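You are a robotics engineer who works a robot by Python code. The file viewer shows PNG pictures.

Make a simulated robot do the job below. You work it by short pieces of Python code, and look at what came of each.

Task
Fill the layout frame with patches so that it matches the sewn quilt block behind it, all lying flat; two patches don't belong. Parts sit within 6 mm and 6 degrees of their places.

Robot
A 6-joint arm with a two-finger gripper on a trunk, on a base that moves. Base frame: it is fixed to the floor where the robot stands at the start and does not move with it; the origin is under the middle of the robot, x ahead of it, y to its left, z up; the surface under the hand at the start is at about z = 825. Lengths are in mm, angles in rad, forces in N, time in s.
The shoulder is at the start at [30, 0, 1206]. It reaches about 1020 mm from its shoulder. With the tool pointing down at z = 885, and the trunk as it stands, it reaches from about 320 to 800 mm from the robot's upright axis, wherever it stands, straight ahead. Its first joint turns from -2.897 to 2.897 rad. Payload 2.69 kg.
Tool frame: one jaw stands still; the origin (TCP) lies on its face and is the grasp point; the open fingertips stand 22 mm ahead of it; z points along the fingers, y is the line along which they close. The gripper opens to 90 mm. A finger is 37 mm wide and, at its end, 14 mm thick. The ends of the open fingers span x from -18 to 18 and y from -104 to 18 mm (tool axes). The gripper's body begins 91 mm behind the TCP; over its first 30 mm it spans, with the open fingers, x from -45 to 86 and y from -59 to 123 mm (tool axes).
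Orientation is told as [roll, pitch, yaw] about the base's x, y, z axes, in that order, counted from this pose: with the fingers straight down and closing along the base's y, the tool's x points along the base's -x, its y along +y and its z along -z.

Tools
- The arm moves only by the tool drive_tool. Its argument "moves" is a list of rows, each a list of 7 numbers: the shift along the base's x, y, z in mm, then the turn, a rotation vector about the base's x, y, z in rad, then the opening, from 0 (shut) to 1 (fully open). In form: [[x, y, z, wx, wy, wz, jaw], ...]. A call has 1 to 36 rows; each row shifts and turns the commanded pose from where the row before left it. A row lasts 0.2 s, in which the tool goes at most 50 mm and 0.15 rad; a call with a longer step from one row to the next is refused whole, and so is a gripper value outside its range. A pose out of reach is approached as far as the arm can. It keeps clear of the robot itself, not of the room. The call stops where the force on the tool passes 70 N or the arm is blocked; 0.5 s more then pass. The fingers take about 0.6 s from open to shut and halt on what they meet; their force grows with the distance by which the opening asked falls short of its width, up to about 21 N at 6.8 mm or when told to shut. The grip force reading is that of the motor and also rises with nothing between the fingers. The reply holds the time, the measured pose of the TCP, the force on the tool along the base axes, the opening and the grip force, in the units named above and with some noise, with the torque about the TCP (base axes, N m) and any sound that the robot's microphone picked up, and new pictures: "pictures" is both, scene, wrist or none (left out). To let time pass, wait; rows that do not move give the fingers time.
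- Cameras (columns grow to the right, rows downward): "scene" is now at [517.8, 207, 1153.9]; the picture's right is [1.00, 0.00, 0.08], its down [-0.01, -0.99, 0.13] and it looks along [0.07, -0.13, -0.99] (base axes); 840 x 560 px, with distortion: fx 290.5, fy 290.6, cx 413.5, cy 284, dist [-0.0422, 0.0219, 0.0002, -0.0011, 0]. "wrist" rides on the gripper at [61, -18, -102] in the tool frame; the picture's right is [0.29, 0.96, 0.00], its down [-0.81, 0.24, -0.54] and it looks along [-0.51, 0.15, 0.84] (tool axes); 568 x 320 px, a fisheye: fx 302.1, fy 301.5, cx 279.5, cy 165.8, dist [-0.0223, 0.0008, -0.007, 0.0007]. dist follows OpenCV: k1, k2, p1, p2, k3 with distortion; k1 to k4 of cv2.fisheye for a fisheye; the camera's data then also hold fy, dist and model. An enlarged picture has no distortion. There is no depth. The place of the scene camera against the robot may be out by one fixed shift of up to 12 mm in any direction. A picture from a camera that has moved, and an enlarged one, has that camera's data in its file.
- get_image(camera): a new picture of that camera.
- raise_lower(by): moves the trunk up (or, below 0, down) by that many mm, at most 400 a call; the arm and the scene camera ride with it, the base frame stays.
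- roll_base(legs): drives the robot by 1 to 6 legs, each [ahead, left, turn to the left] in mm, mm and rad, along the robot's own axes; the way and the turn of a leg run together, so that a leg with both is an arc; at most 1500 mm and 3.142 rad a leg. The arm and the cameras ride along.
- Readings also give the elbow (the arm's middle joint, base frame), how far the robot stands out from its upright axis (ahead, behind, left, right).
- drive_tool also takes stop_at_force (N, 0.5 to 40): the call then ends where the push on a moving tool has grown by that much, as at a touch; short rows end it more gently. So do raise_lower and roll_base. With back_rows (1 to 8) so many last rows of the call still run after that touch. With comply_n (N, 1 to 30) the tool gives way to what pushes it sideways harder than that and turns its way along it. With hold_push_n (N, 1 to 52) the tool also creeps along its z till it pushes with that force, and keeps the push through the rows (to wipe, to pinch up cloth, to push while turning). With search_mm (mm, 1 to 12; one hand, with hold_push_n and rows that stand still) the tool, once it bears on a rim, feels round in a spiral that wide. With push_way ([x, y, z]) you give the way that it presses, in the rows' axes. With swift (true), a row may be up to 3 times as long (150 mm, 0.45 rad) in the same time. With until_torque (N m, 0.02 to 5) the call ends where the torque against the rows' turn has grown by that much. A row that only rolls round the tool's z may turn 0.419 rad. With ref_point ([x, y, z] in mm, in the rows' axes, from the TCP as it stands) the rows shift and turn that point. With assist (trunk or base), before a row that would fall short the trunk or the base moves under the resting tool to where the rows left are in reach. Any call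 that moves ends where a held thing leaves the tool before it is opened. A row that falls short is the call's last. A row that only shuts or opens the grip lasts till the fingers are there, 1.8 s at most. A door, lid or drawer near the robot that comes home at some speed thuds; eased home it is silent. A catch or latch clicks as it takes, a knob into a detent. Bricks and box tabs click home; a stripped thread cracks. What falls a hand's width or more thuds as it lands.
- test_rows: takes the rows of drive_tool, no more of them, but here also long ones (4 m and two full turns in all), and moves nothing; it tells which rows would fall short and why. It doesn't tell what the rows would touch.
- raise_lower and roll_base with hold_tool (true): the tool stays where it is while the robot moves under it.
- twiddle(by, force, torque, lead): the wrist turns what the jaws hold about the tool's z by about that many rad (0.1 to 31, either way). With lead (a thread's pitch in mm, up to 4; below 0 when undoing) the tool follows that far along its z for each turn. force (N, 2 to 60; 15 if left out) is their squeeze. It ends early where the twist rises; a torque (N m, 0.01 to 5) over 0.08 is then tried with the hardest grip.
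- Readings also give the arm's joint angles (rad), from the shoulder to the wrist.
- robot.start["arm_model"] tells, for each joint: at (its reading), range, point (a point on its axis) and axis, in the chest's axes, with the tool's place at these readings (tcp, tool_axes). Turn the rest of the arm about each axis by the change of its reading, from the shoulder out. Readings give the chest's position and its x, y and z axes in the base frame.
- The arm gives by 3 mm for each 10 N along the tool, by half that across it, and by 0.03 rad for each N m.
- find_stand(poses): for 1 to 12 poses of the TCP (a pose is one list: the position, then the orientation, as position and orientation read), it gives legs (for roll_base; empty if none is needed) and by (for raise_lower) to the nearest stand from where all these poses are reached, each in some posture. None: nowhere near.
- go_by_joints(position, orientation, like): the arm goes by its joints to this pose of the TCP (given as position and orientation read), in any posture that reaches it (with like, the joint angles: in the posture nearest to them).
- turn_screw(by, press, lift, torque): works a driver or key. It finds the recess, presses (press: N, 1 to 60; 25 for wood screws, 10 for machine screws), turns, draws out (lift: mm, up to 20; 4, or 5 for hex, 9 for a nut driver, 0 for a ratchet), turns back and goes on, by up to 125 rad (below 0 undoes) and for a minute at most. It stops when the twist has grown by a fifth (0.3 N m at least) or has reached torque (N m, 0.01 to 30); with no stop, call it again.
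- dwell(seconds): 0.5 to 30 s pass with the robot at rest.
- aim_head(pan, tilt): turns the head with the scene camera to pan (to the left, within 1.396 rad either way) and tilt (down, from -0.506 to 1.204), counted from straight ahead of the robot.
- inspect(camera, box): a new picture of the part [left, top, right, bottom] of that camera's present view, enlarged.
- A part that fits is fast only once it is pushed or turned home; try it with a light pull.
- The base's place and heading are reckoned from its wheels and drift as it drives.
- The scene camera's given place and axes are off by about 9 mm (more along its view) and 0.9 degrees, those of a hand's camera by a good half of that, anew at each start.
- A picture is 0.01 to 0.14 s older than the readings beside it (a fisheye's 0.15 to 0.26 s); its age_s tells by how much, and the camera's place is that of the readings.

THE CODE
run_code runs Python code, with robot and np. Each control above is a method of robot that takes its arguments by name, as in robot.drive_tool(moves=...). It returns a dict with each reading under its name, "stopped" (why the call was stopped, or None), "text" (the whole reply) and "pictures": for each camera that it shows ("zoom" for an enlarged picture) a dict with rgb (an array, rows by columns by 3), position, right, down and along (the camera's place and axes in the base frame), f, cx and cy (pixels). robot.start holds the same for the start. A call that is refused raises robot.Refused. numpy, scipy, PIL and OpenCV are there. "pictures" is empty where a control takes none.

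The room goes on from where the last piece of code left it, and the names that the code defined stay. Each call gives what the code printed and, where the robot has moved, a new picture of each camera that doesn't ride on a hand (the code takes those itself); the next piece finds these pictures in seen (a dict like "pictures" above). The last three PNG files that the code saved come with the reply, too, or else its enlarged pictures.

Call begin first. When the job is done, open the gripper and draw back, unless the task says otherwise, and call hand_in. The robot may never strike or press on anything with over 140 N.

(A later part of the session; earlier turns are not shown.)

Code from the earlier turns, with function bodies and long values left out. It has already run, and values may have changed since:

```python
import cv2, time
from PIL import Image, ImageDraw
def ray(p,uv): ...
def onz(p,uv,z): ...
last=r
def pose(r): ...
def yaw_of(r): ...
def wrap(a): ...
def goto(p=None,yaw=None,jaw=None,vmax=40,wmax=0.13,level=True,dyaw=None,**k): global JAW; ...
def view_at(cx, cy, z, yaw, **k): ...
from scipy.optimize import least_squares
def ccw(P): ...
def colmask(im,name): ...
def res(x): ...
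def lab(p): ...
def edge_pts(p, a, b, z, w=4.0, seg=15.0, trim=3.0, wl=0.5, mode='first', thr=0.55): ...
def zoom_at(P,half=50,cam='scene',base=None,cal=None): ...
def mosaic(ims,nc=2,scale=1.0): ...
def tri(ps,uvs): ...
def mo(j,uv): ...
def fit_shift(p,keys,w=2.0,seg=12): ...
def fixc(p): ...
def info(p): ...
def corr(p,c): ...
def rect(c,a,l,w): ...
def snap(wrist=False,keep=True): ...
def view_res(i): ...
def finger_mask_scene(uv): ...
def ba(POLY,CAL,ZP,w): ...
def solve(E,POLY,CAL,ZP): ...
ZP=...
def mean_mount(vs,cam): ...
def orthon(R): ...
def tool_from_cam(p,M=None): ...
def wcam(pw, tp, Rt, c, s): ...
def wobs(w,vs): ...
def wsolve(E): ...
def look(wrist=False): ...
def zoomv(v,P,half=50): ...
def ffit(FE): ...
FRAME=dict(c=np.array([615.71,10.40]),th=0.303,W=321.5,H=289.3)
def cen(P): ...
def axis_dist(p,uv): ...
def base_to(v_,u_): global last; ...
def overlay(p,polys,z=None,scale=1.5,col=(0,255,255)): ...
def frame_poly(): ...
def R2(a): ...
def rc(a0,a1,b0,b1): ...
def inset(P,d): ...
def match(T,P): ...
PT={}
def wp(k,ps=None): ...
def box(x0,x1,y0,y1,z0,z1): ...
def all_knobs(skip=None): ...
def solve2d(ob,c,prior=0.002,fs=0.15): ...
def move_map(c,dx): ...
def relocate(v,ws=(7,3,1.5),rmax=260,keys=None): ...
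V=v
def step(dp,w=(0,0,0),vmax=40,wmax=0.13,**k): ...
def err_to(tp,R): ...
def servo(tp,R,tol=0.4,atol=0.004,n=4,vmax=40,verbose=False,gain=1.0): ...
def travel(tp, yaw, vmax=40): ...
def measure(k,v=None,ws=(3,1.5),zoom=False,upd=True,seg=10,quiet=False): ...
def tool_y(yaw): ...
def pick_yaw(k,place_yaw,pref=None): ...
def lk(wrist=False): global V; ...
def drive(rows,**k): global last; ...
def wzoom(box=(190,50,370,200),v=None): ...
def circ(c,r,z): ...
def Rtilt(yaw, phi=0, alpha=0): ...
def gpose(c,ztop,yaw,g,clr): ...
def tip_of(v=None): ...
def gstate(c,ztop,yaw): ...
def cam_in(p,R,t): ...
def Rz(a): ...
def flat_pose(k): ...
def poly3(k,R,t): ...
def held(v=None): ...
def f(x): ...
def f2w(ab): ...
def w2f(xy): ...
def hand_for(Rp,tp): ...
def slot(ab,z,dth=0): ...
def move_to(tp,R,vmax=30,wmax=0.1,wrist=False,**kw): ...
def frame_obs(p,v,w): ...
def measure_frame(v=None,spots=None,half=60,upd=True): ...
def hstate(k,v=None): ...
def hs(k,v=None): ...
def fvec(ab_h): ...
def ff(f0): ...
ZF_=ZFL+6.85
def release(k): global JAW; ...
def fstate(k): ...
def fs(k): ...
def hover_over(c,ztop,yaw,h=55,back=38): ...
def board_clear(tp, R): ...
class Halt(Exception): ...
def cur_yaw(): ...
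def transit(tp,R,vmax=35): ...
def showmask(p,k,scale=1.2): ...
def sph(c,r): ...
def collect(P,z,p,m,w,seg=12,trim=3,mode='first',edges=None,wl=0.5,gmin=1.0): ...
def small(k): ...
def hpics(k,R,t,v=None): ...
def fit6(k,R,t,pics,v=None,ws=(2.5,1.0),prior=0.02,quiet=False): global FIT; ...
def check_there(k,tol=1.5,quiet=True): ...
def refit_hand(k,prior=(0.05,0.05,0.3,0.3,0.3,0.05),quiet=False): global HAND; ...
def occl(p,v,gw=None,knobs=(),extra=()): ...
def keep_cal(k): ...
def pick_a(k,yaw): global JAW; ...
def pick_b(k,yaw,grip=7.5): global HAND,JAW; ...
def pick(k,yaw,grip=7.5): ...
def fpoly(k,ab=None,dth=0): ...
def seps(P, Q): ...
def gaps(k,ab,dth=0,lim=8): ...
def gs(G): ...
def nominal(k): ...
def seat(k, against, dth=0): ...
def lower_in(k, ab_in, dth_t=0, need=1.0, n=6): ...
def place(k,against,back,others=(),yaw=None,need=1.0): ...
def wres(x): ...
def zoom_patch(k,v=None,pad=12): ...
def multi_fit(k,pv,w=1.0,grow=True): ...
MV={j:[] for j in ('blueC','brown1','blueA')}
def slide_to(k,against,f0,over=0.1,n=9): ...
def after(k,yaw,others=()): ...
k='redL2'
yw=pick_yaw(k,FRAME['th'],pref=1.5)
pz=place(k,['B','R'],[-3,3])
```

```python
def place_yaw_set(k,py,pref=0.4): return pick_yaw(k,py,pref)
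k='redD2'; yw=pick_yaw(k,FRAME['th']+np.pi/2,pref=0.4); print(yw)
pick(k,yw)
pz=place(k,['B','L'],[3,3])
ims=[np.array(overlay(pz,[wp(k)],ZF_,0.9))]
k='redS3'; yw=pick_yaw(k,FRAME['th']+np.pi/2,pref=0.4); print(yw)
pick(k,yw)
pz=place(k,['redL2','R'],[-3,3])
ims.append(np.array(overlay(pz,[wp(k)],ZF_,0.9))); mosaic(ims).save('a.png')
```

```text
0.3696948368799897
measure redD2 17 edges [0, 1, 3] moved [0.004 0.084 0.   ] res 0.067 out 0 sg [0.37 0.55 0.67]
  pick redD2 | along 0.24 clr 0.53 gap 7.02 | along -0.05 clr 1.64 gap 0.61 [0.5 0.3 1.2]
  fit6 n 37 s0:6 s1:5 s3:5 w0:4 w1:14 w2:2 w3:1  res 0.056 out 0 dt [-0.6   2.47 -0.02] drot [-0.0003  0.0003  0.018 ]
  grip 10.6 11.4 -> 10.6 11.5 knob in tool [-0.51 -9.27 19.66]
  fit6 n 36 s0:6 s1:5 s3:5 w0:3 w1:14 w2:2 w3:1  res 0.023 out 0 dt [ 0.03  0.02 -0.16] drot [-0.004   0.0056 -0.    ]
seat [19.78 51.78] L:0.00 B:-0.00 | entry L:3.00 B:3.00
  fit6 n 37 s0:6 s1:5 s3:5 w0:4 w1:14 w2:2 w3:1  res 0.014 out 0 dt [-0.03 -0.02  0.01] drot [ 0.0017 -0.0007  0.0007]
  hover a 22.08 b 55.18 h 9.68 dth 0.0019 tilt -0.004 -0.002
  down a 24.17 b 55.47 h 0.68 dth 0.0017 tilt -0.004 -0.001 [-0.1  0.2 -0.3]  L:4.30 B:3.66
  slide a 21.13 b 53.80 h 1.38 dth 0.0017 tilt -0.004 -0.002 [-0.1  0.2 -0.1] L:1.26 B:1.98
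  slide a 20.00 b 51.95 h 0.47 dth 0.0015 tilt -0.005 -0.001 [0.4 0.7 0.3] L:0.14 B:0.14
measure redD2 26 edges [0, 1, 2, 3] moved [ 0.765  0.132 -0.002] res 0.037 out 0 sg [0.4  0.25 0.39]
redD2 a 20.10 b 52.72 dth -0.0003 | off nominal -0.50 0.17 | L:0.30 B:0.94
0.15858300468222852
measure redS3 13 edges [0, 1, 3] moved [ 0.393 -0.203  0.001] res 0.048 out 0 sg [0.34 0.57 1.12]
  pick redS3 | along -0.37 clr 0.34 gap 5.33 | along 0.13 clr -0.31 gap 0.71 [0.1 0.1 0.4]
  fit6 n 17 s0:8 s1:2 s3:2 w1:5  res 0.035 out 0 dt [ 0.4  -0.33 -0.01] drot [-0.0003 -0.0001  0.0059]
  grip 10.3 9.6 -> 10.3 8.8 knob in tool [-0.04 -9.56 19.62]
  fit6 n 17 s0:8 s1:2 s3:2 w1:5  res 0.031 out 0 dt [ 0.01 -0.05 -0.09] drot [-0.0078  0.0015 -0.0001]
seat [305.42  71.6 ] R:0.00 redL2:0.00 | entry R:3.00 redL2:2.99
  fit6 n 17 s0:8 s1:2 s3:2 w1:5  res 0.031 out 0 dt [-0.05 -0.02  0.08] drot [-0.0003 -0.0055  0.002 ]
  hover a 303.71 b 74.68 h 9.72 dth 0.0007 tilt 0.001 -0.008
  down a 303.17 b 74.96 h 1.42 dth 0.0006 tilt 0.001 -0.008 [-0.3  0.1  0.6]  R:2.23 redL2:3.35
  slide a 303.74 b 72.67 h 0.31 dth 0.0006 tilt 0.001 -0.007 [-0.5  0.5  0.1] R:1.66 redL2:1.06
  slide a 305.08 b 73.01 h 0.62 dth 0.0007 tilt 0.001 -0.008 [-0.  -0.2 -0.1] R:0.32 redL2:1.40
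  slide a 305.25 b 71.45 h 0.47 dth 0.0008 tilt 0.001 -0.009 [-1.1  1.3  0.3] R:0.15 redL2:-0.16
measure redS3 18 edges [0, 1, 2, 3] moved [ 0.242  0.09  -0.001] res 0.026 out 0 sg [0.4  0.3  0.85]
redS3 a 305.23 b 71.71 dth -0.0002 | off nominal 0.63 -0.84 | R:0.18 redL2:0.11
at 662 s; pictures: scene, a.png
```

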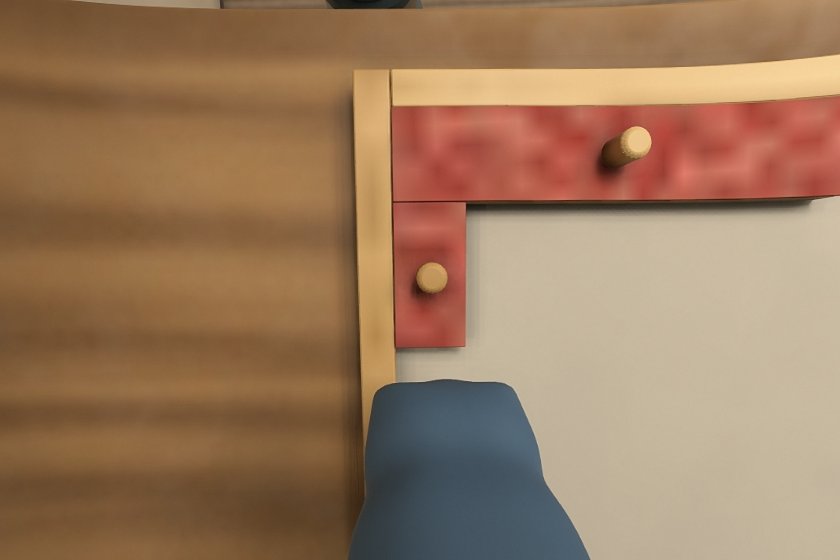

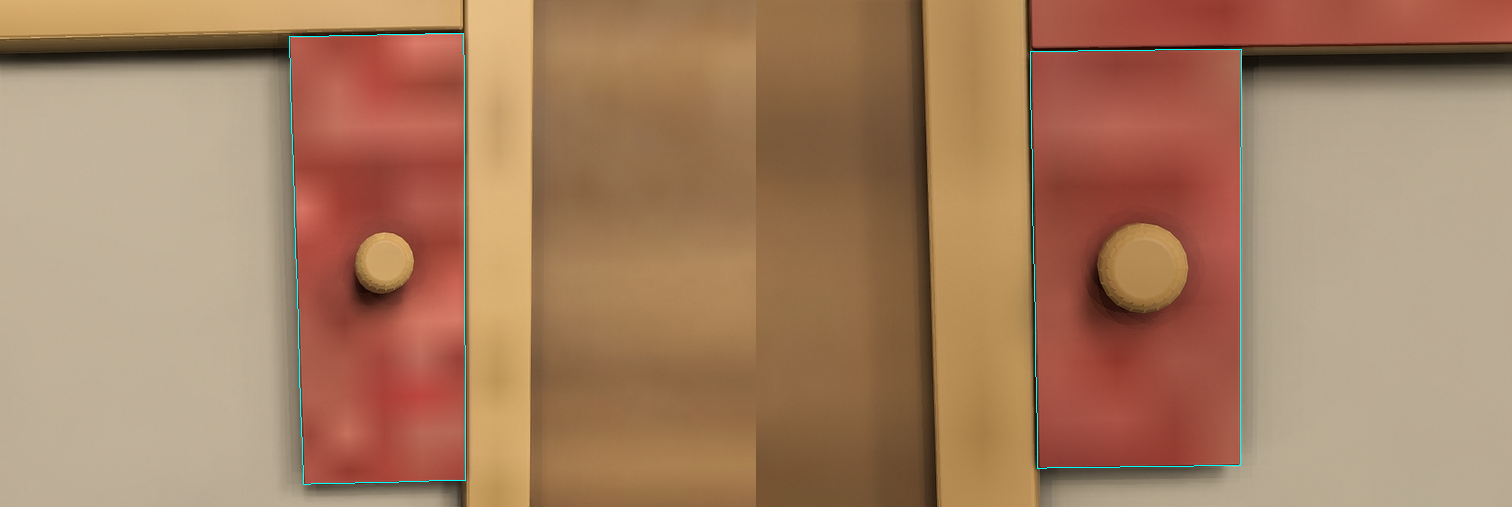

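```python
transit(*gpose(f2w((330,110)),ZF_,FRAME['th'],150,0),vmax=25)
base_to(150,-100); lk()
print(w2f(V['tp'][:2]))
transit(*gpose(f2w((200,130)),ZF_,FRAME['th'],170,0),vmax=25)
relocate(V,ws=(9,4,1.5),keys=['blueB','blueA','blueC','redL2','redD2','redS3','purple','redS1'])
overlay(V['sc'],[np.c_[wp(k_),np.full(len(PT[k_]['T']),PT[k_]['z'])] for k_ in PT]).save('a.png')
measure_frame()
```

```text
None [178.7, -40.8, -0.003] [593.1, 125.3, 1002.5]
[ 32.865367   158.82271255]
reloc 88 [ 1.2785  0.4698 -0.004 ] 0.221
reloc 88 [-0.0689 -0.0223 -0.0005] 0.226
reloc 87 [ 0.0007  0.004  -0.    ] 0.225
frame 13 pics {0: 38, 1: 6, 2: 38, 3: 51} moved [0.0418 0.0145 0.0017] res 0.027 per edge [0.03, 0.0, 0.03, 0.0] [0.12 0.13 0.04]
at 672 s; pictures: scene, a.png
```

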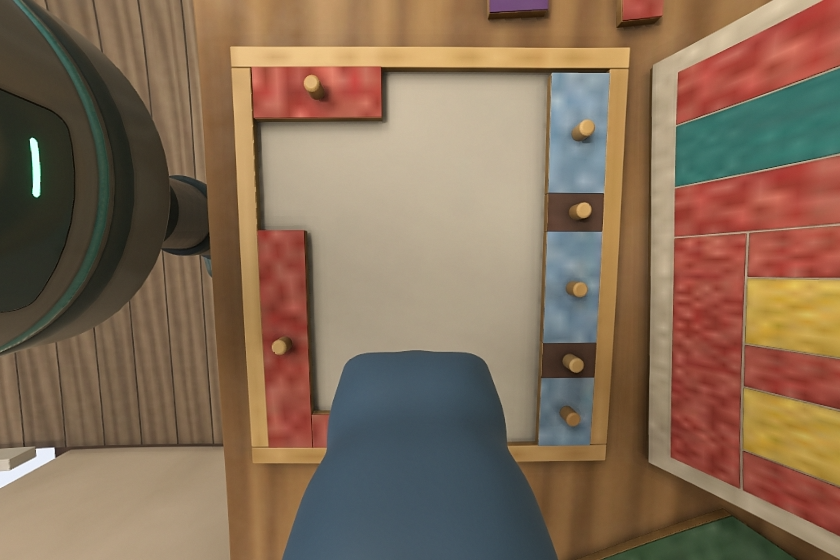

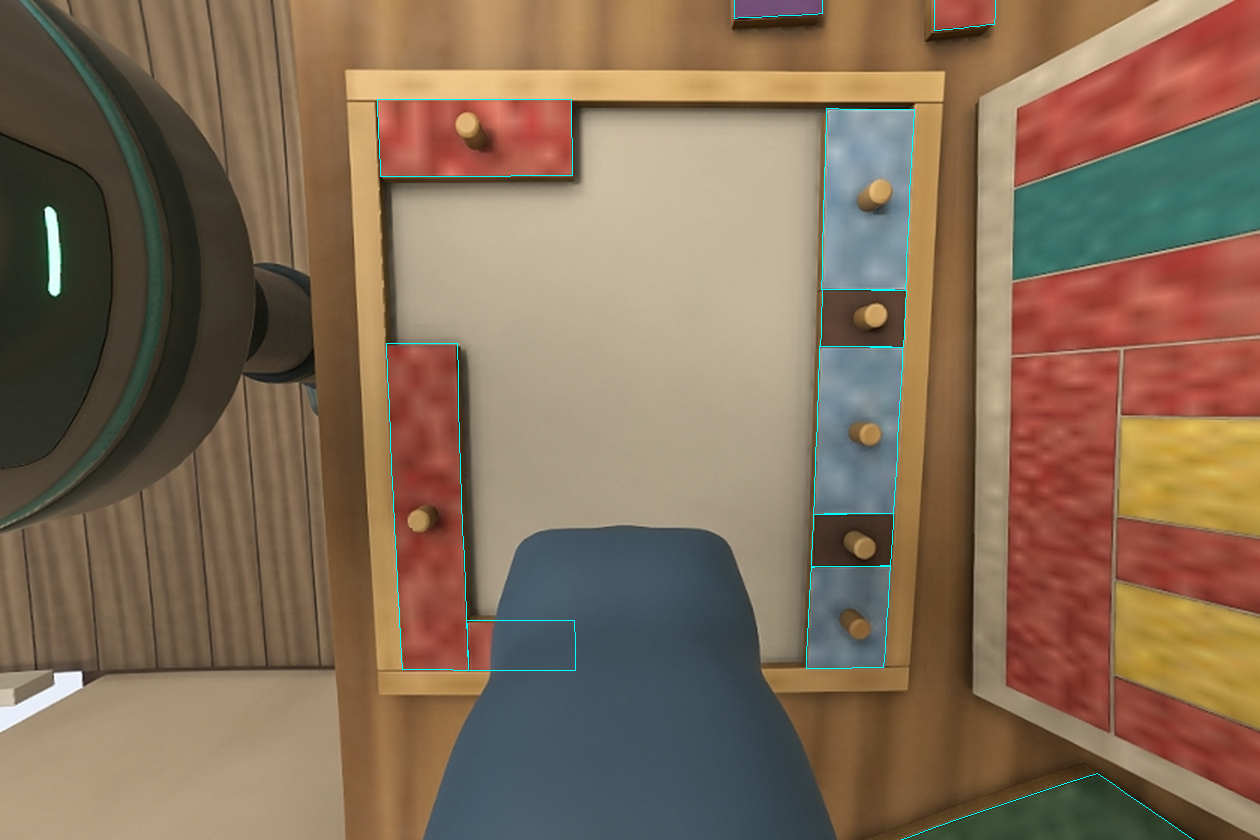

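```python
def apply_to_patches(dx,c):
    for d in PT.values():
        if d['where']!='hand': d['pose']=np.r_[R2(dx[2])@(d['pose'][:2]-c)+c+dx[:2],d['pose'][2]+dx[2]]
apply_to_patches(np.array([0.0418,0.0145,0.0017]),FRAME['c'])
rows=[];bb=[]
for j in ('blueB','blueA','blueC','redL2','redD2'):
    p=zoom_patch(j)
    for e,q,n,d in collect(wp(j),ZF_,p,occl(p,V,knobs=all_knobs()),1.0,seg=10):
        o=p['position']; rows.append([((q-o[:2])@n)/(o[2]-ZF_),1]); bb.append(d)
rows=np.array(rows);bb=np.array(bb)
so=least_squares(lambda x:rows@x-bb,[0,0],loss='soft_l1',f_scale=0.1); print(so.x,np.median(np.abs(so.fun)))
for j in PT:
    if PT[j]['where']=='frame': print(fs(j))
for kk in ('blueT2','blueT1','green','creamT'): print(kk,wrap(FRAME['th']-np.pi/2-PT[kk]['pose'][2]))
```

```text
[0.39556041 0.00132523] 0.19311238117974402
redD2 a 20.10 b 52.72 dth -0.0003 | off nominal -0.50 0.17
redL2 a 224.93 b 20.16 dth -0.0019 | off nominal 0.33 -0.39
redS3 a 305.23 b 71.71 dth -0.0002 | off nominal 0.63 -0.84
blueB a 51.68 b 265.18 dth -0.0004 | off nominal 3.08 0.63
brown2 a 114.97 b 265.67 dth -0.0006 | off nominal 2.37 1.12
blueA a 178.35 b 265.23 dth -0.0003 | off nominal 1.75 0.68
brown1 a 241.94 b 265.46 dth -0.0001 | off nominal 1.34 0.91
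blueC a 289.51 b 265.37 dth 0.0002 | off nominal 0.91 0.82
blueT2 -1.776816126984957
blueT1 -1.6698072671304889
green 1.1836619652491507
creamT 0.04914571825708114
at 672 s; pictures: 1205_zoom.png, 1206_zoom.png, 1207_zoom.png
```

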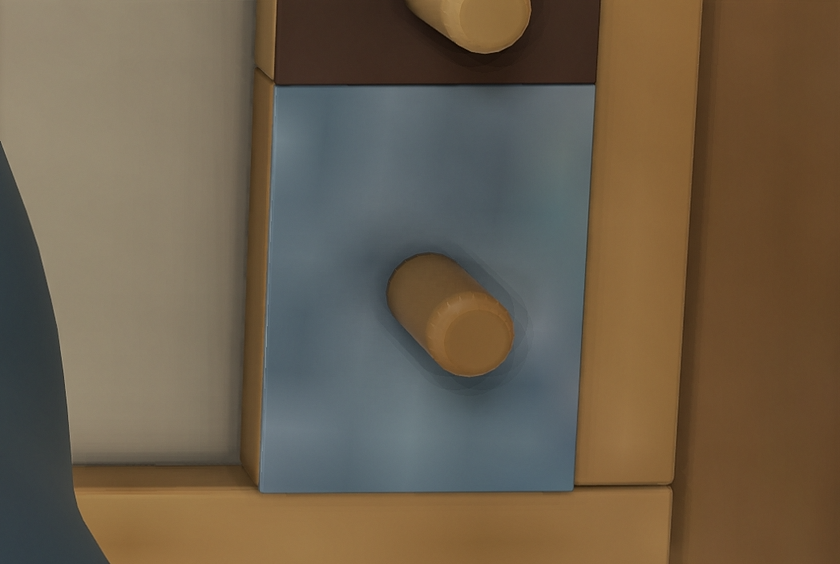

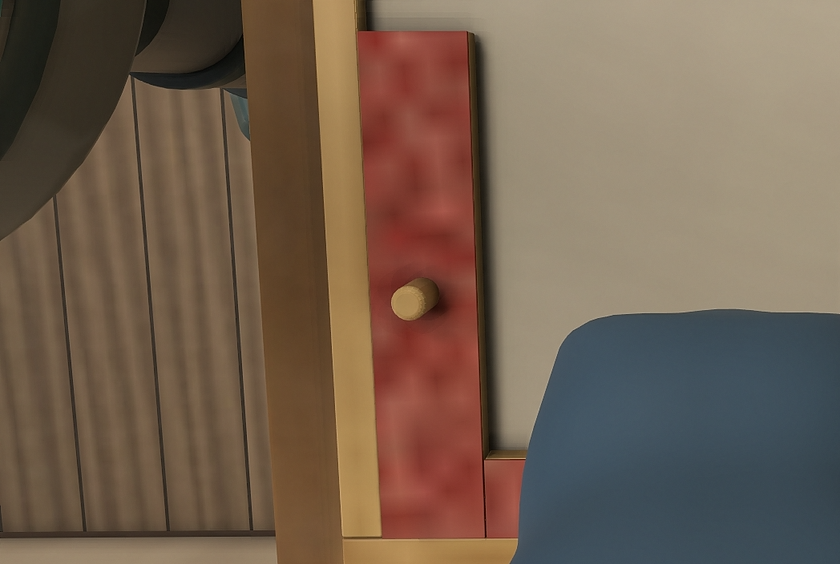

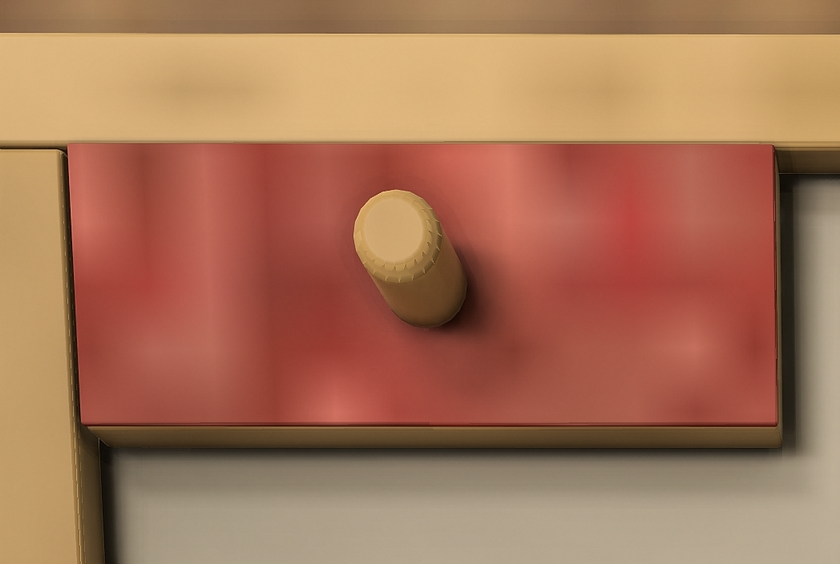

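```python
for d in PT.values():
    if d['where']=='frame': d['z']=ZF_+0.4
_release=release
def release(k):
    _release(k); PT[k]['z']=ZF_+0.4
k='blueT2'; yw=pick_yaw(k,FRAME['th']-np.pi/2); print(yw)
JAW=20/90
transit(*hover_over(PT[k]['pose'][:2],ZP,yw,h=90,back=70))
ims=[]
for kk in ('blueT2',):
    pz=measure(kk,zoom=True); c=PT[kk]['pose'][:2]; ims.append(np.array(overlay(pz,[wp(kk),circ(c,6,ZP+11.5)],ZP,0.9)))
mosaic(ims).save('a.png')
```

```text
0.503167678097804
measure blueT2 26 edges [0, 1, 2] moved [-0.342 -0.068  0.   ] res 0.088 out 0 sg [0.37 0.29 0.37]
at 678 s; pictures: scene, a.png
```

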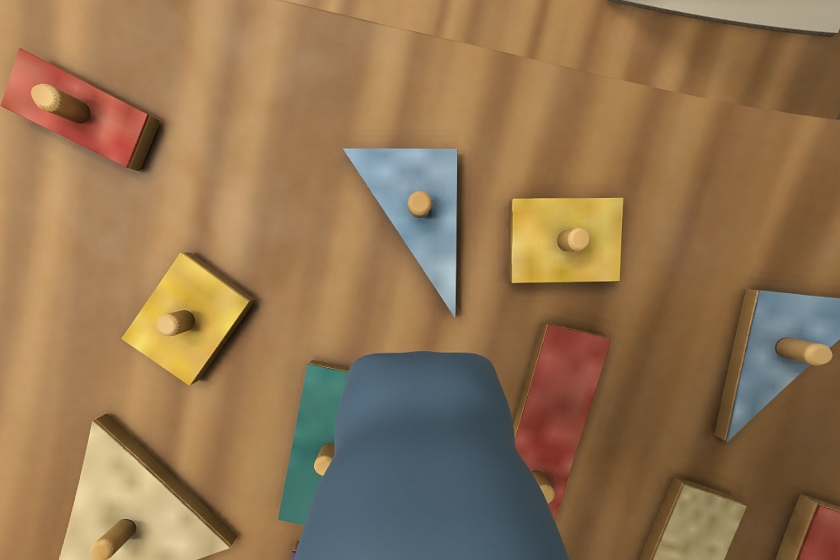

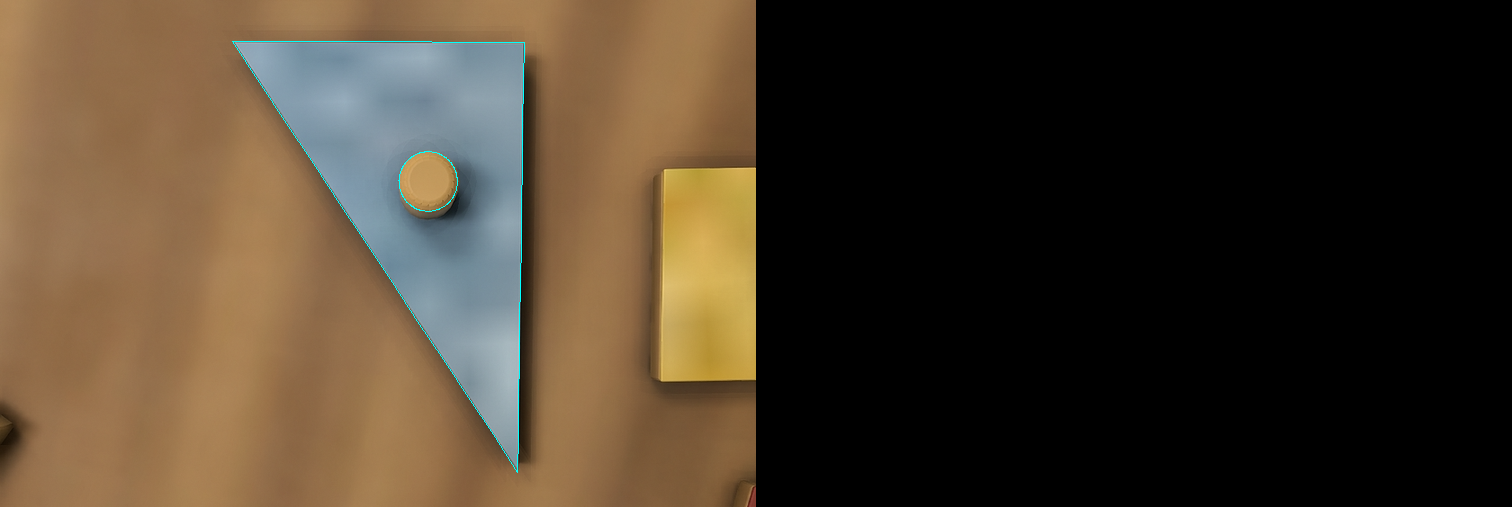

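```python
pick(k,yw)
pz=place(k,['blueC','R'],[-3,-3])
overlay(pz,[wp(k)],PT[k]['z'],0.9).save('a.png')
```

```text
measure blueT2 17 edges [0, 1, 2] moved [ 0.013 -0.12  -0.001] res 0.047 out 0 sg [0.4  0.39 0.75]
  pick blueT2 | along 0.38 clr 0.83 gap 6.43 | along -0.53 clr 0.95 gap 0.59 [-0.3  0.3  1.6]
  fit6 n 25 s0:1 s1:10 s2:4 w1:4 w2:6  res 0.035 out 0 dt [-1.01  1.68 -0.  ] drot [0.0002 0.0001 0.0225]
  grip 10.7 9.2 -> 10.7 9.8 knob in tool [-0.45 -9.22 19.79]
  fit6 n 25 s0:1 s1:10 s2:4 w1:4 w2:6  res 0.027 out 0 dt [-0.    0.01 -0.12] drot [0.0044 0.0016 0.0001]
seat [300.09 209.81] R:0.00 brown1:0.15 blueC:-0.00 | entry R:3.00 brown1:3.09 blueC:3.00
  fit6 n 26 s0:2 s1:10 s2:4 w1:4 w2:6  res 0.024 out 0 dt [ 0.14 -0.12 -0.15] drot [-0.0039  0.0011  0.0042]
  hover a 298.27 b 208.54 h 11.31 dth 0.0016 tilt -0.004 -0.002
  down a 297.86 b 206.61 h 0.28 dth 0.0014 tilt -0.004 -0.002 [ 0.9 -0.4  0.4]  R:2.14 brown1:3.35 blueC:3.18
  slide a 299.07 b 208.52 h 0.19 dth 0.0104 tilt -0.001 -0.008 [-0.3 -0.8  3.1] R:0.36 brown1:1.81 blueC:1.08
  slide a 299.21 b 209.73 h 0.95 dth 0.0094 tilt -0.001 -0.007 [ 0.4 -0.4  0.1] R:0.29 brown1:0.55 blueC:-0.11
  slide a 300.23 b 209.44 h 0.53 dth 0.0091 tilt -0.001 -0.007 [-0.5 -0.5 -0.4] R:-0.71 brown1:0.85 blueC:0.20
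  slide a 300.23 b 209.44 h 0.53 dth 0.0091 tilt -0.001 -0.007 [-0.6 -0.2 -0.1] R:-0.72 brown1:0.84 blueC:0.19
  slide a 300.19 b 209.57 h 0.22 dth 0.0093 tilt -0.001 -0.007 [-0.2 -0.7  1.5] R:-0.68 brown1:0.72 blueC:0.05
measure blueT2 26 edges [0, 1, 2] moved [-0.281  0.211 -0.009] res 0.114 out 0 sg [0.32 0.34 0.37]
blueT2 a 299.90 b 209.37 dth 0.0005 | off nominal 0.64 0.82 | R:0.15 brown1:0.56 blueC:0.44
at 718 s; pictures: scene, a.png
```

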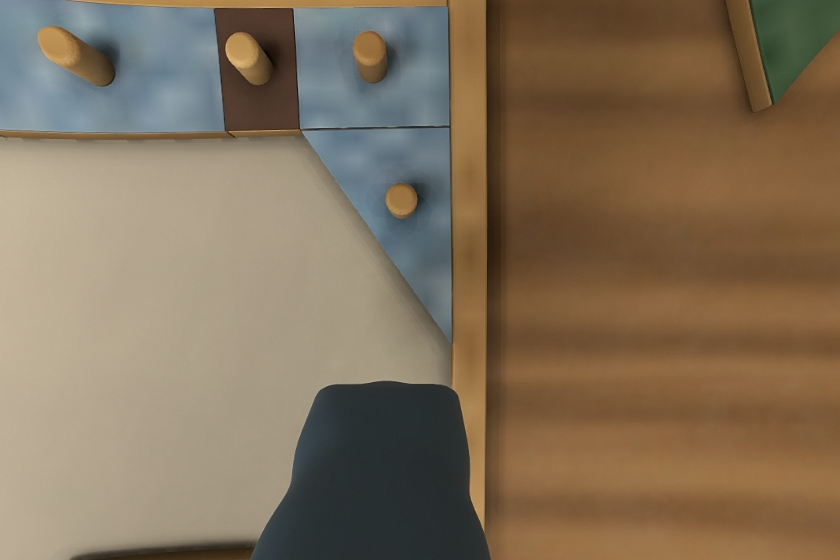

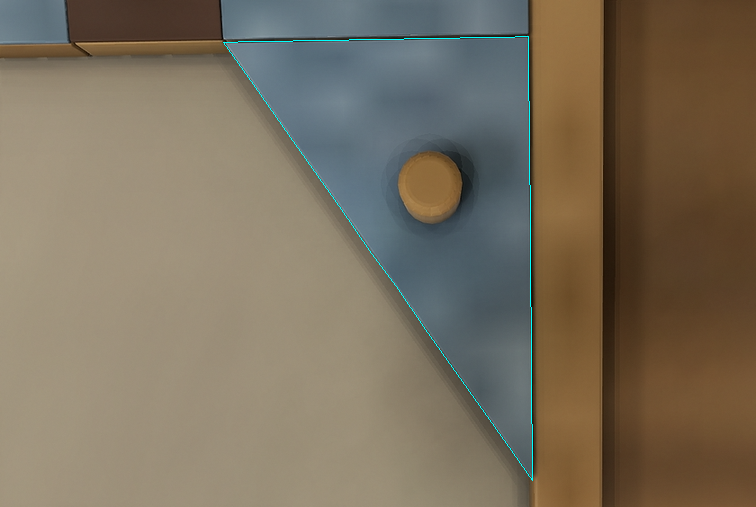

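```python
k='green'; yw=pick_yaw(k,FRAME['th'],pref=-0.5); print(yw,w2f(wp(k)).round(0),board_clear(*gpose(PT[k]['pose'][:2],ZP,yw,0,0)))
JAW=20/90
transit(*gpose(f2w((450,230)),ZP,yw,70,0))
pick(k,yw,grip=6.0)
refit_hand(k,prior=(.05,.05,.05,.05,.05,.05)); print(hs(k),V['force'])
overlay(V['wc'],[poly3(k,*held())],0,2).save('w.png')
```

```text
-0.886514087341407 [[392. 426.]
 [464. 249.]
 [529. 344.]
 [456. 521.]] 7.286691601500794
Traceback (most recent call last):
  File "code66", line 5, in <module>
    pick(k,yw,grip=6.0)
    ~~~~^^^^^^^^^^^^^^^
  File "code53", line 62, in pick
    def pick(k,yaw,grip=7.5): pick_a(k,yaw); pick_b(k,yaw,grip)
                              ~~~~~~^^^^^^^
  File "code53", line 32, in pick_a
    if board_clear(*gpose(d['pose'][:2],z,yaw,0,0))<20: raise Halt('board too near')
                                                        ^^^^^^^^^^^^^^^^^^^^^^^^^^^^
Halt: board too near
at 721 s; pictures: scene
```

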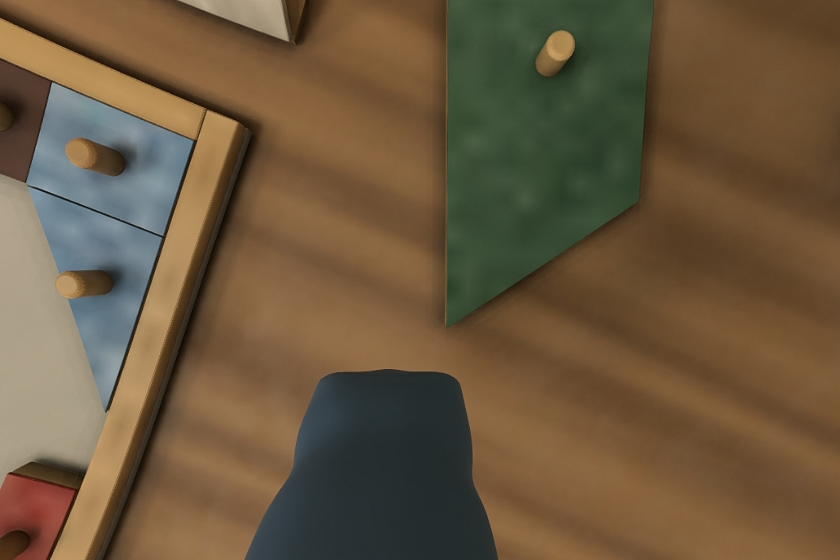

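```python
turn=wrap(FRAME['th']-np.pi/2-PT[k]['pose'][2]); abg=nominal(k)
def reach_ok(tp,R):
    y0=cur_yaw(); x=-R[:,0]; y1=np.arctan2(x[1],x[0])
    return robot.test_rows(moves=[[*map(float,np.asarray(tp)-V['tp']),0,0,float(y1-y0),JAW]])['text'][:110]
for y_ in (-0.5,0.0,0.3,0.69,1.2,1.8,2.25):
    tp,R=gpose(PT[k]['pose'][:2],ZP,y_,0,0)
    print(y_,round(board_clear(tp,R)),round(board_clear(*hover_over(PT[k]['pose'][:2],ZP,y_,60,10))),'place',[(round(wrap(y_+turn+f_),2),round(board_clear(*gpose(f2w(abg),ZF_,y_+turn+f_,0,0)))) for f_ in (0,np.pi)],reach_ok(tp,R))
```

```text
-0.5 28 58 place [(np.float64(0.68), 112), (np.float64(-2.46), 108)] every row is in reach
0.0 37 59 place [(np.float64(1.18), 93), (np.float64(-1.96), 95)] every row is in reach
0.3 28 52 place [(np.float64(1.48), 88), (np.float64(-1.66), 100)] would fall short: row 1 (row 1: the arm is stretched; short by 12.0 mm and 0.087 rad; no clear posture reaches
0.69 41 69 place [(np.float64(1.87), 89), (np.float64(-1.27), 120)] would fall short: row 1 (row 1: the arm is stretched; short by 28.0 mm and 0.227 rad; no clear posture reaches
1.2 69 91 place [(np.float64(2.38), 80), (np.float64(-0.76), 115)] would fall short: row 1 (row 1: the arm is stretched; short by 41.0 mm and 0.506 rad; no clear posture reaches
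1.8 56 66 place [(np.float64(2.98), 76), (np.float64(-0.16), 131)] would fall short: row 1 (row 1: the arm is stretched; short by 52.0 mm and 0.803 rad; no clear posture reaches
2.25 10 13 place [(np.float64(-2.85), 97), (np.float64(0.29), 134)] would fall short: row 1 (row 1: the arm is stretched; short by 55.0 mm and 0.995 rad; no clear posture reaches
at 721 s; pictures: scene
```

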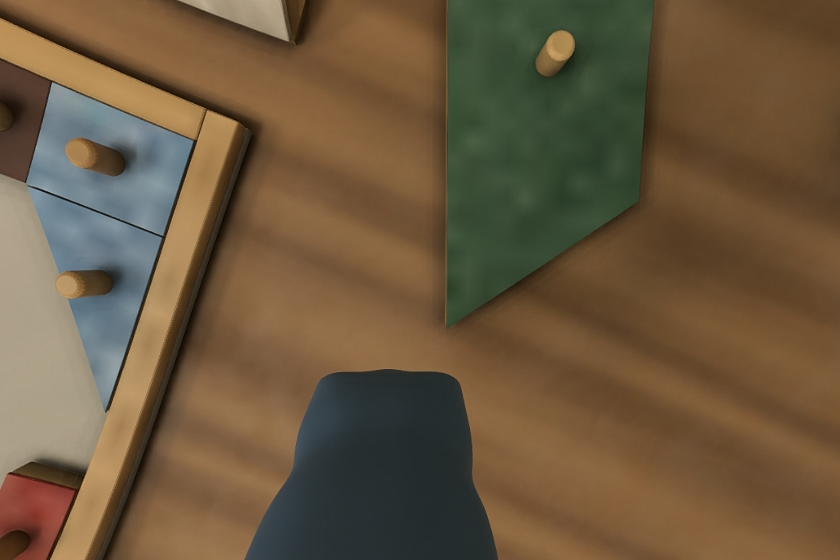

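```python
yw=-0.2; print(board_clear(*gpose(PT[k]['pose'][:2],ZP,yw,0,0)))
pick(k,yw,grip=6.0)
refit_hand(k,prior=(.05,.05,.05,.05,.05,.05)); print(hs(k),V['force'])
overlay(V['wc'],[poly3(k,*held())],0,2).save('w.png')
```

```text
40.291495860955415
measure green 46 edges [0, 1, 2, 3] moved [ 0.205 -0.104 -0.001] res 0.051 out 0 sg [0.32 0.21 0.11]
  pick green | along 1.80 clr -0.04 gap 7.73 | along 0.02 clr 0.72 gap 1.03 [-0.6  0.4  0.4]
  fit6 n 89 s0:23 s2:16 s3:17 w0:18 w2:10 w3:5  res 0.039 out 0 dt [ 0.45  1.44 -0.01] drot [0.0003 0.0002 0.0025]
  grip 10.7 14.1 -> 10.7 14.5 knob in tool [ 0.4  -9.54 19.74]
  fit6 n 89 s0:23 s2:16 s3:17 w0:18 w2:10 w3:5  res 0.037 out 0 dt [ 0.   -0.01 -0.  ] drot [-0.0005  0.0002  0.0001]
  fit6 n 89 s0:23 s2:16 s3:17 w0:18 w2:10 w3:5  res 0.033 out 0 dt [-0.   -0.1   0.07] drot [0.0033 0.0015 0.0006]
a 459.68 b 384.82 h 48.91 dth -1.1814 tilt 0.003 0.001 [-0.09  0.28 -0.81]
at 742 s; pictures: scene, w.png
```

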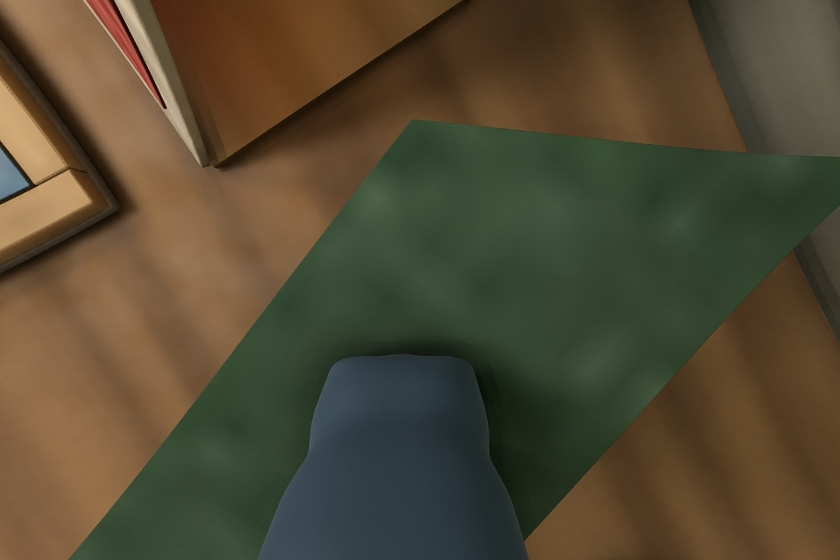

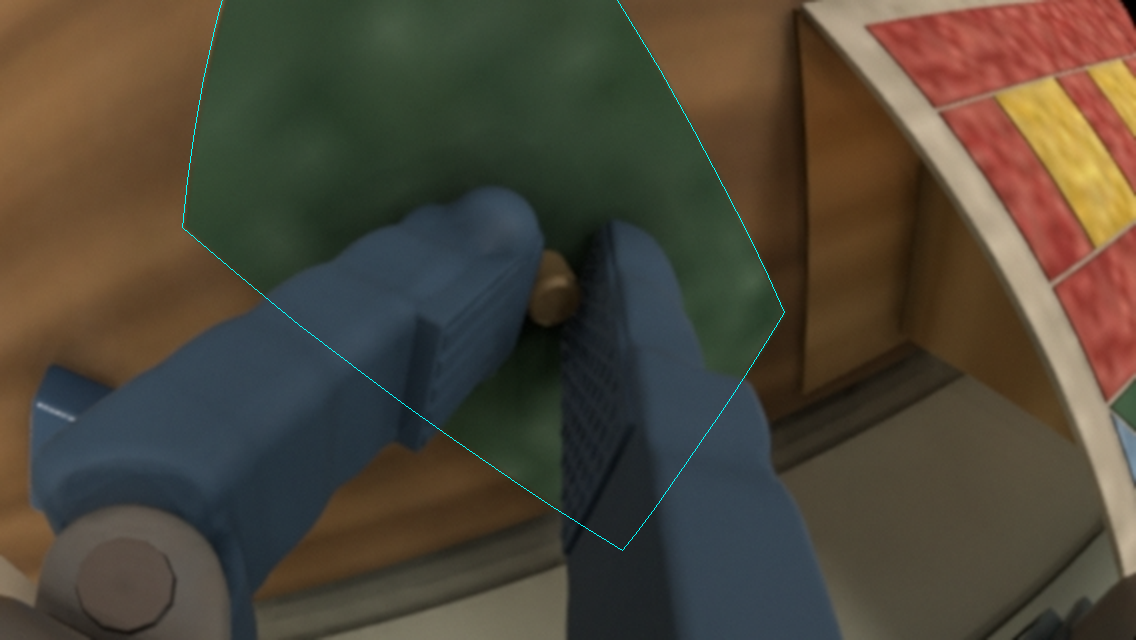

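```python
step(fvec([0,-210,5]),vmax=18); lk()
dp,w=err_to(*hand_for(*slot((200,170),ZF_+50))); step(dp,w,vmax=18,wmax=0.06); lk(); refit_hand(k,prior=(.05,.05,.1,.1,.1,.05)); print(hs(k))
pz=place(k,['blueA','blueT2'],[-2.5,-3.5])
overlay(pz,[wp(k)],PT[k]['z'],1.2).save('a.png')
```

```text
fit6 n 78 s0:23 s2:7 s3:15 w0:18 w2:10 w3:5  res 0.016 out 0 dt [-0.18  0.05 -0.2 ] drot [ 0.0032 -0.0019  0.0001]
a 200.14 b 170.25 h 45.95 dth -0.0001 tilt 0.004 -0.011
seat [193.54 193.65] R:0.11 blueB:-0.05 brown2:0.45 blueA:-0.00 brown1:0.25 blueC:0.37 blueT2:0.00 | entry R:2.61 blueB:3.45 brown2:3.95 blueA:3.50 brown1:3.75 blueC:4.39 blueT2:4.02
  fit6 n 84 s0:23 s2:13 s3:15 w0:18 w2:10 w3:5  res 0.017 out 0 dt [ 0.02 -0.01  0.04] drot [-0.0004  0.0003  0.0005]
  hover a 190.35 b 190.63 h 10.62 dth -0.0020 tilt -0.003 0.002
  down a 191.55 b 190.43 h 2.06 dth -0.0020 tilt -0.003 0.002 [-0.1  0.2 -0.6]  R:2.20 blueB:2.93 brown2:3.50 blueA:3.13 brown1:3.54 blueC:3.80 blueT2:3.43
  down a 191.60 b 189.89 h 0.66 dth -0.0020 tilt -0.003 0.002 [-0.3  0.3  0.2]  R:2.15 blueB:3.47 brown2:4.04 blueA:3.67 brown1:4.08 blueC:4.05 blueT2:3.69
  slide a 193.01 b 192.16 h 0.44 dth -0.0021 tilt -0.003 0.002 [-0.7  0.1  1.4] R:0.74 blueB:1.19 brown2:1.77 blueA:1.39 brown1:1.82 blueC:1.79 blueT2:1.26
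  slide a 192.99 b 193.76 h 0.46 dth -0.0020 tilt -0.003 0.002 [-0.1  0.1  0.2] R:0.76 blueB:-0.39 brown2:0.18 blueA:-0.20 brown1:0.21 blueC:0.76 blueT2:0.39
  slide a 192.98 b 193.96 h 0.94 dth 0.0005 tilt -0.001 0.008 [-0.5 -2.  -0.2] R:0.65 blueB:-0.31 brown2:0.17 blueA:-0.32 brown1:-0.09 blueC:0.67 blueT2:0.30
  slide a 193.70 b 193.87 h 0.46 dth 0.0007 tilt -0.002 0.005 [-0.6  0.5  1.3] R:-0.08 blueB:-0.19 brown2:0.28 blueA:-0.24 brown1:-0.01 blueC:0.12 blueT2:-0.27
measure green 60 edges [0, 1, 2, 3] moved [-0.114 -0.163  0.001] res 0.149 out 6 sg [0.15 0.33 0.11]
green a 193.82 b 193.71 dth 0.0013 | off nominal 1.22 1.16 | R:-0.23 blueB:0.02 brown2:0.47 blueA:-0.10 brown1:0.11 blueC:0.11 blueT2:-0.35
at 773 s; pictures: scene, a.png
```

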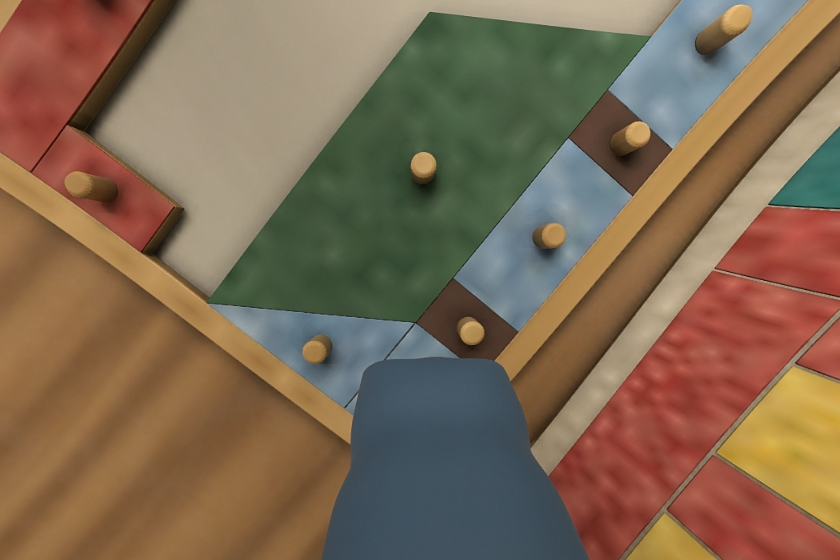

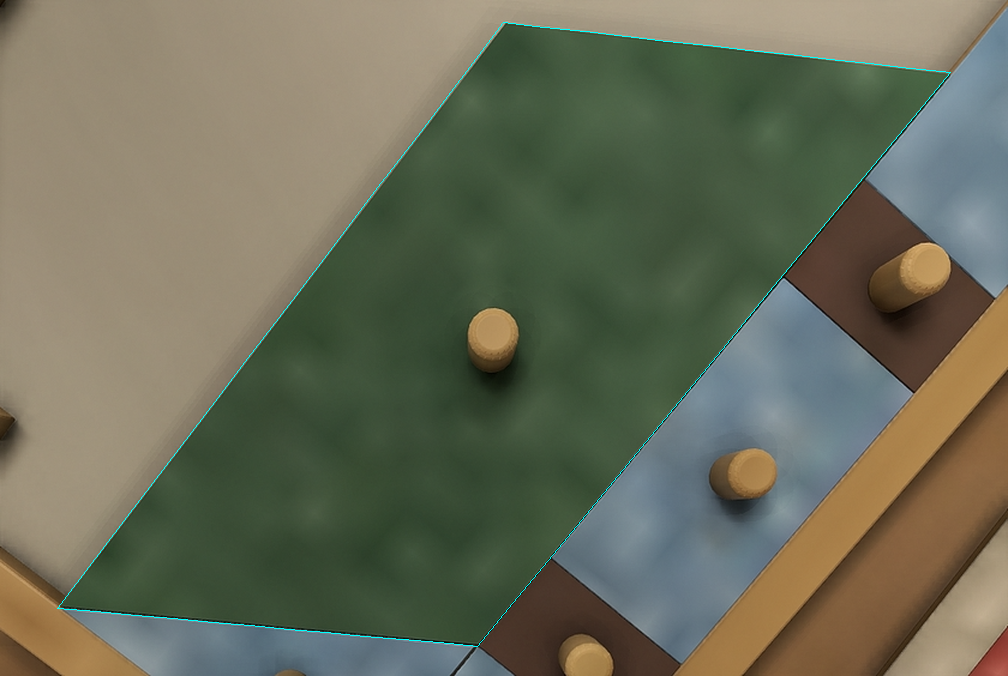

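```python
transit(*gpose(f2w((240,120)),ZF_,FRAME['th'],170,0),vmax=25)
base_to(170,130); lk(); print(w2f(V['tp'][:2]))
def register():
    transit(*gpose(f2w((200,130)),ZF_,FRAME['th'],170,0),vmax=25)
    relocate(V,ws=(9,4,1.5),keys=['blueB','blueA','green','redL2','redD2','purple'])
    c0=FRAME['c'].copy(); t0=FRAME['th']; measure_frame(); apply_to_patches(np.r_[FRAME['c']-c0,FRAME['th']-t0],c0)
register()
WV=[]
for ab in ((-150,330),(-260,400)):
    transit(*gpose(f2w(ab),ZP,FRAME['th'],170,0),vmax=25); WV.append(V)
mosaic([np.array(overlay(v_['sc'],[np.c_[wp(k_),np.full(len(PT[k_]['T']),PT[k_]['z'])] for k_ in PT],scale=1)) for v_ in WV],1).save('a.png')
```

```text
None [119.9, 172.4, -0.005] [560.2, 136.0, 1023.9]
[ 15.02143085 129.11823441]
reloc 103 [-1.2262  0.8759 -0.0025] 0.18
reloc 103 [-0.0003  0.0026 -0.    ] 0.179
reloc 103 [0.0016 0.0002 0.    ] 0.183
frame 13 pics {0: 38, 1: 6, 2: 38, 3: 51} moved [-0.0664  0.075   0.0009] res 0.009 per edge [0.0, -0.04, 0.0, -0.0] [0.12 0.13 0.04]
at 789 s; pictures: scene, a.png
```

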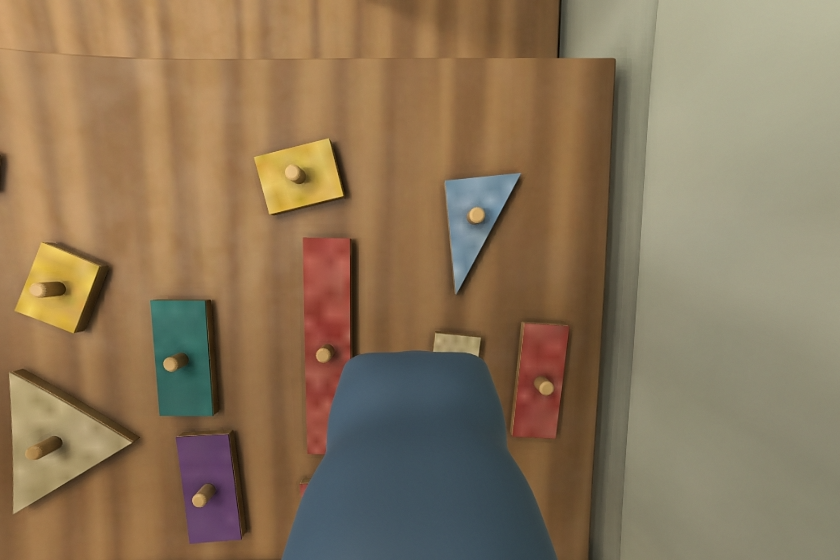

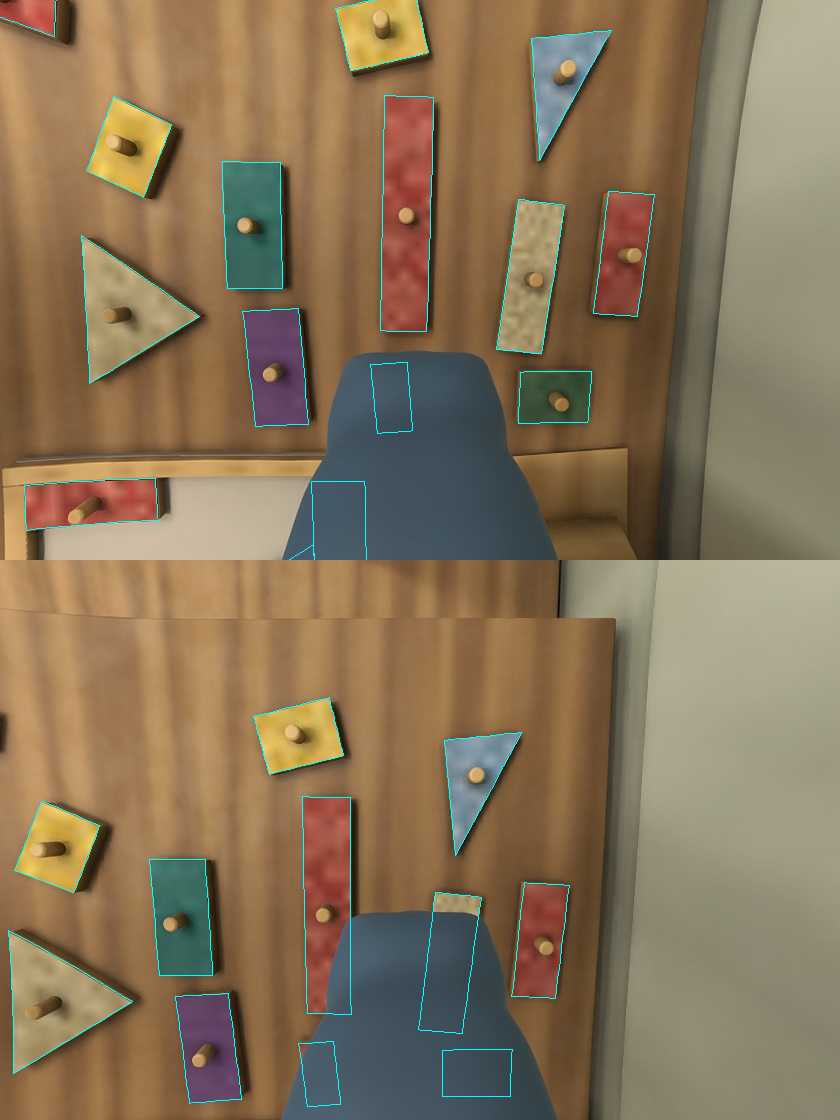

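```python
def bz(p,uv):
    d=ray(p,uv)[0]; o=p['position']; return np.array([w2f(o[:2])[1],o[2]]),np.array([d[:2]@R2(FRAME['th'])[:,0],d[2]])
def line_col(v_,row,c0,c1):
    g=cv2.GaussianBlur(v_['sc']['rgb'].mean(2),(0,0),1.5)[row-5:row+5].mean(0); return c0+np.argmax(np.diff(g)[c0:c1])
ca,cb=line_col(WV[0],250,700,760),line_col(WV[1],250,625,680); print(ca,cb)
(o1,d1),(o2,d2)=bz(WV[0]['sc'],(ca,250)),bz(WV[1]['sc'],(cb,250)); t_=np.linalg.solve(np.array([d1,-d2]).T,o2-o1); print('wall b,z',o1+d1*t_[0])
print('table far edge',w2f(onz(WV[1]['sc'],(606,300),826.2)[0,:2]),'redD1',w2f(PT['redD1']['pose'][:2]),'blueT1',w2f(PT['blueT1']['pose'][:2]))
for kk in ('blueT1','creamT','creamS','redL1','teal','redD1','redS1','redS2','yel1','yel2'): print(kk,round(wrap(FRAME['th']-np.pi/2-PT[kk]['pose'][2]),2),round(np.linalg.norm(PT[kk]['pose'][:2]-last['robot x, y, heading'][:2])))
```

```text
725 639
wall b,z [573.79983834 855.03157336]
table far edge [-266.79974967  569.7677523 ] redD1 [-195.91256511  510.60591852] blueT1 [-337.80351759  450.16578099]
blueT1 -1.67 757
creamT 0.05 367
creamS 0.11 713
redL1 0.03 613
teal 1.58 486
redD1 1.64 793
redS1 1.5 598
redS2 0.26 397
yel1 -0.22 632
yel2 2.02 409
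at 789 s; pictures: none, as the robot has not moved
```

```python
WALL=572.0
HB=np.array([(x,y,z) for x in (-45,86) for y in (-59,123) for z in (-91,-121)]+[(x,y,z) for x in (-60,60) for y in (-60,60) for z in (-160,-300)],float)
def wall_clear(tp,R): return WALL-w2f((HB@R.T+tp)[:,:2])[:,1].max()
k='blueT1'; yw=pick_yaw(k,FRAME['th']-np.pi/2); print(yw,wall_clear(*gpose(PT[k]['pose'][:2],ZP,yw,0,0)))
pick(k,yw)
transit(V['tp']+fvec([150,-240,5]),V['Rt'])
pz=place(k,['blueB','L'],[3,-3])
overlay(pz,[wp(k)],PT[k]['z'],0.9).save('a.png')
```

```text
0.39453670252661155 47.636492831803025
measure blueT1 17 edges [0, 1, 2] moved [-0.326  0.269  0.001] res 0.058 out 0 sg [0.36 0.43 0.75]
  pick blueT1 | along -1.08 clr 0.62 gap 7.28 | along 0.90 clr 1.74 gap 0.78 [-0.2 -0.3 -0.4]
  fit6 n 35 s0:4 s1:10 s2:1 w0:4 w1:1 w2:15  res 0.023 out 0 dt [-0.11  1.82  0.01] drot [-0.0003  0.      0.0113]
  grip 10.9 9.5 -> 10.9 9.5 knob in tool [ 0.47 -9.57 19.69]
  fit6 n 35 s0:4 s1:10 s2:1 w0:4 w1:1 w2:15  res 0.019 out 0 dt [-0.07 -0.01  0.15] drot [-0.0098 -0.0014 -0.0019]
seat [ 21.11 209.62] L:0.00 green:2.43 blueB:0.00 | entry L:3.00 green:1.51 blueB:3.00
  fit6 n 35 s0:4 s1:10 s2:1 w0:4 w1:1 w2:15  res 0.008 out 0 dt [ 0.11 -0.01 -0.11] drot [-0.003   0.0018  0.0014]
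  hover a 24.79 b 206.64 h 8.85 dth -0.0036 tilt -0.002 -0.001
  adj a 24.51 b 206.73 h 9.84 dth -0.0036 tilt -0.002 -0.001 gap 1.11
  down a 25.00 b 207.68 h 0.21 dth -0.0038 tilt -0.002 -0.002 [ 0.4 -0.3  0.1]  L:3.64 green:0.18 blueB:1.88
  slide a 21.18 b 208.23 h 0.25 dth 0.0007 tilt 0.001 -0.001 [ 2.6 -0.9  2.6] L:0.04 green:3.06 blueB:1.36
  slide a 21.21 b 209.12 h 0.37 dth 0.0005 tilt 0.003 -0.001 [ 1.9 -0.8  0.2] L:0.08 green:2.53 blueB:0.47
  slide a 21.21 b 209.53 h 0.39 dth -0.0003 tilt 0.006 0.001 [ 1.7 -1.7  0.2] L:0.07 green:2.31 blueB:0.10
measure blueT1 26 edges [0, 1, 2] moved [ 0.038 -0.072  0.002] res 0.093 out 0 sg [0.4  0.25 0.37]
blueT1 a 21.28 b 209.55 dth 0.0014 | off nominal -0.65 1.00 | L:0.13 green:2.32 blueB:0.01
at 830 s; pictures: scene, a.png
```

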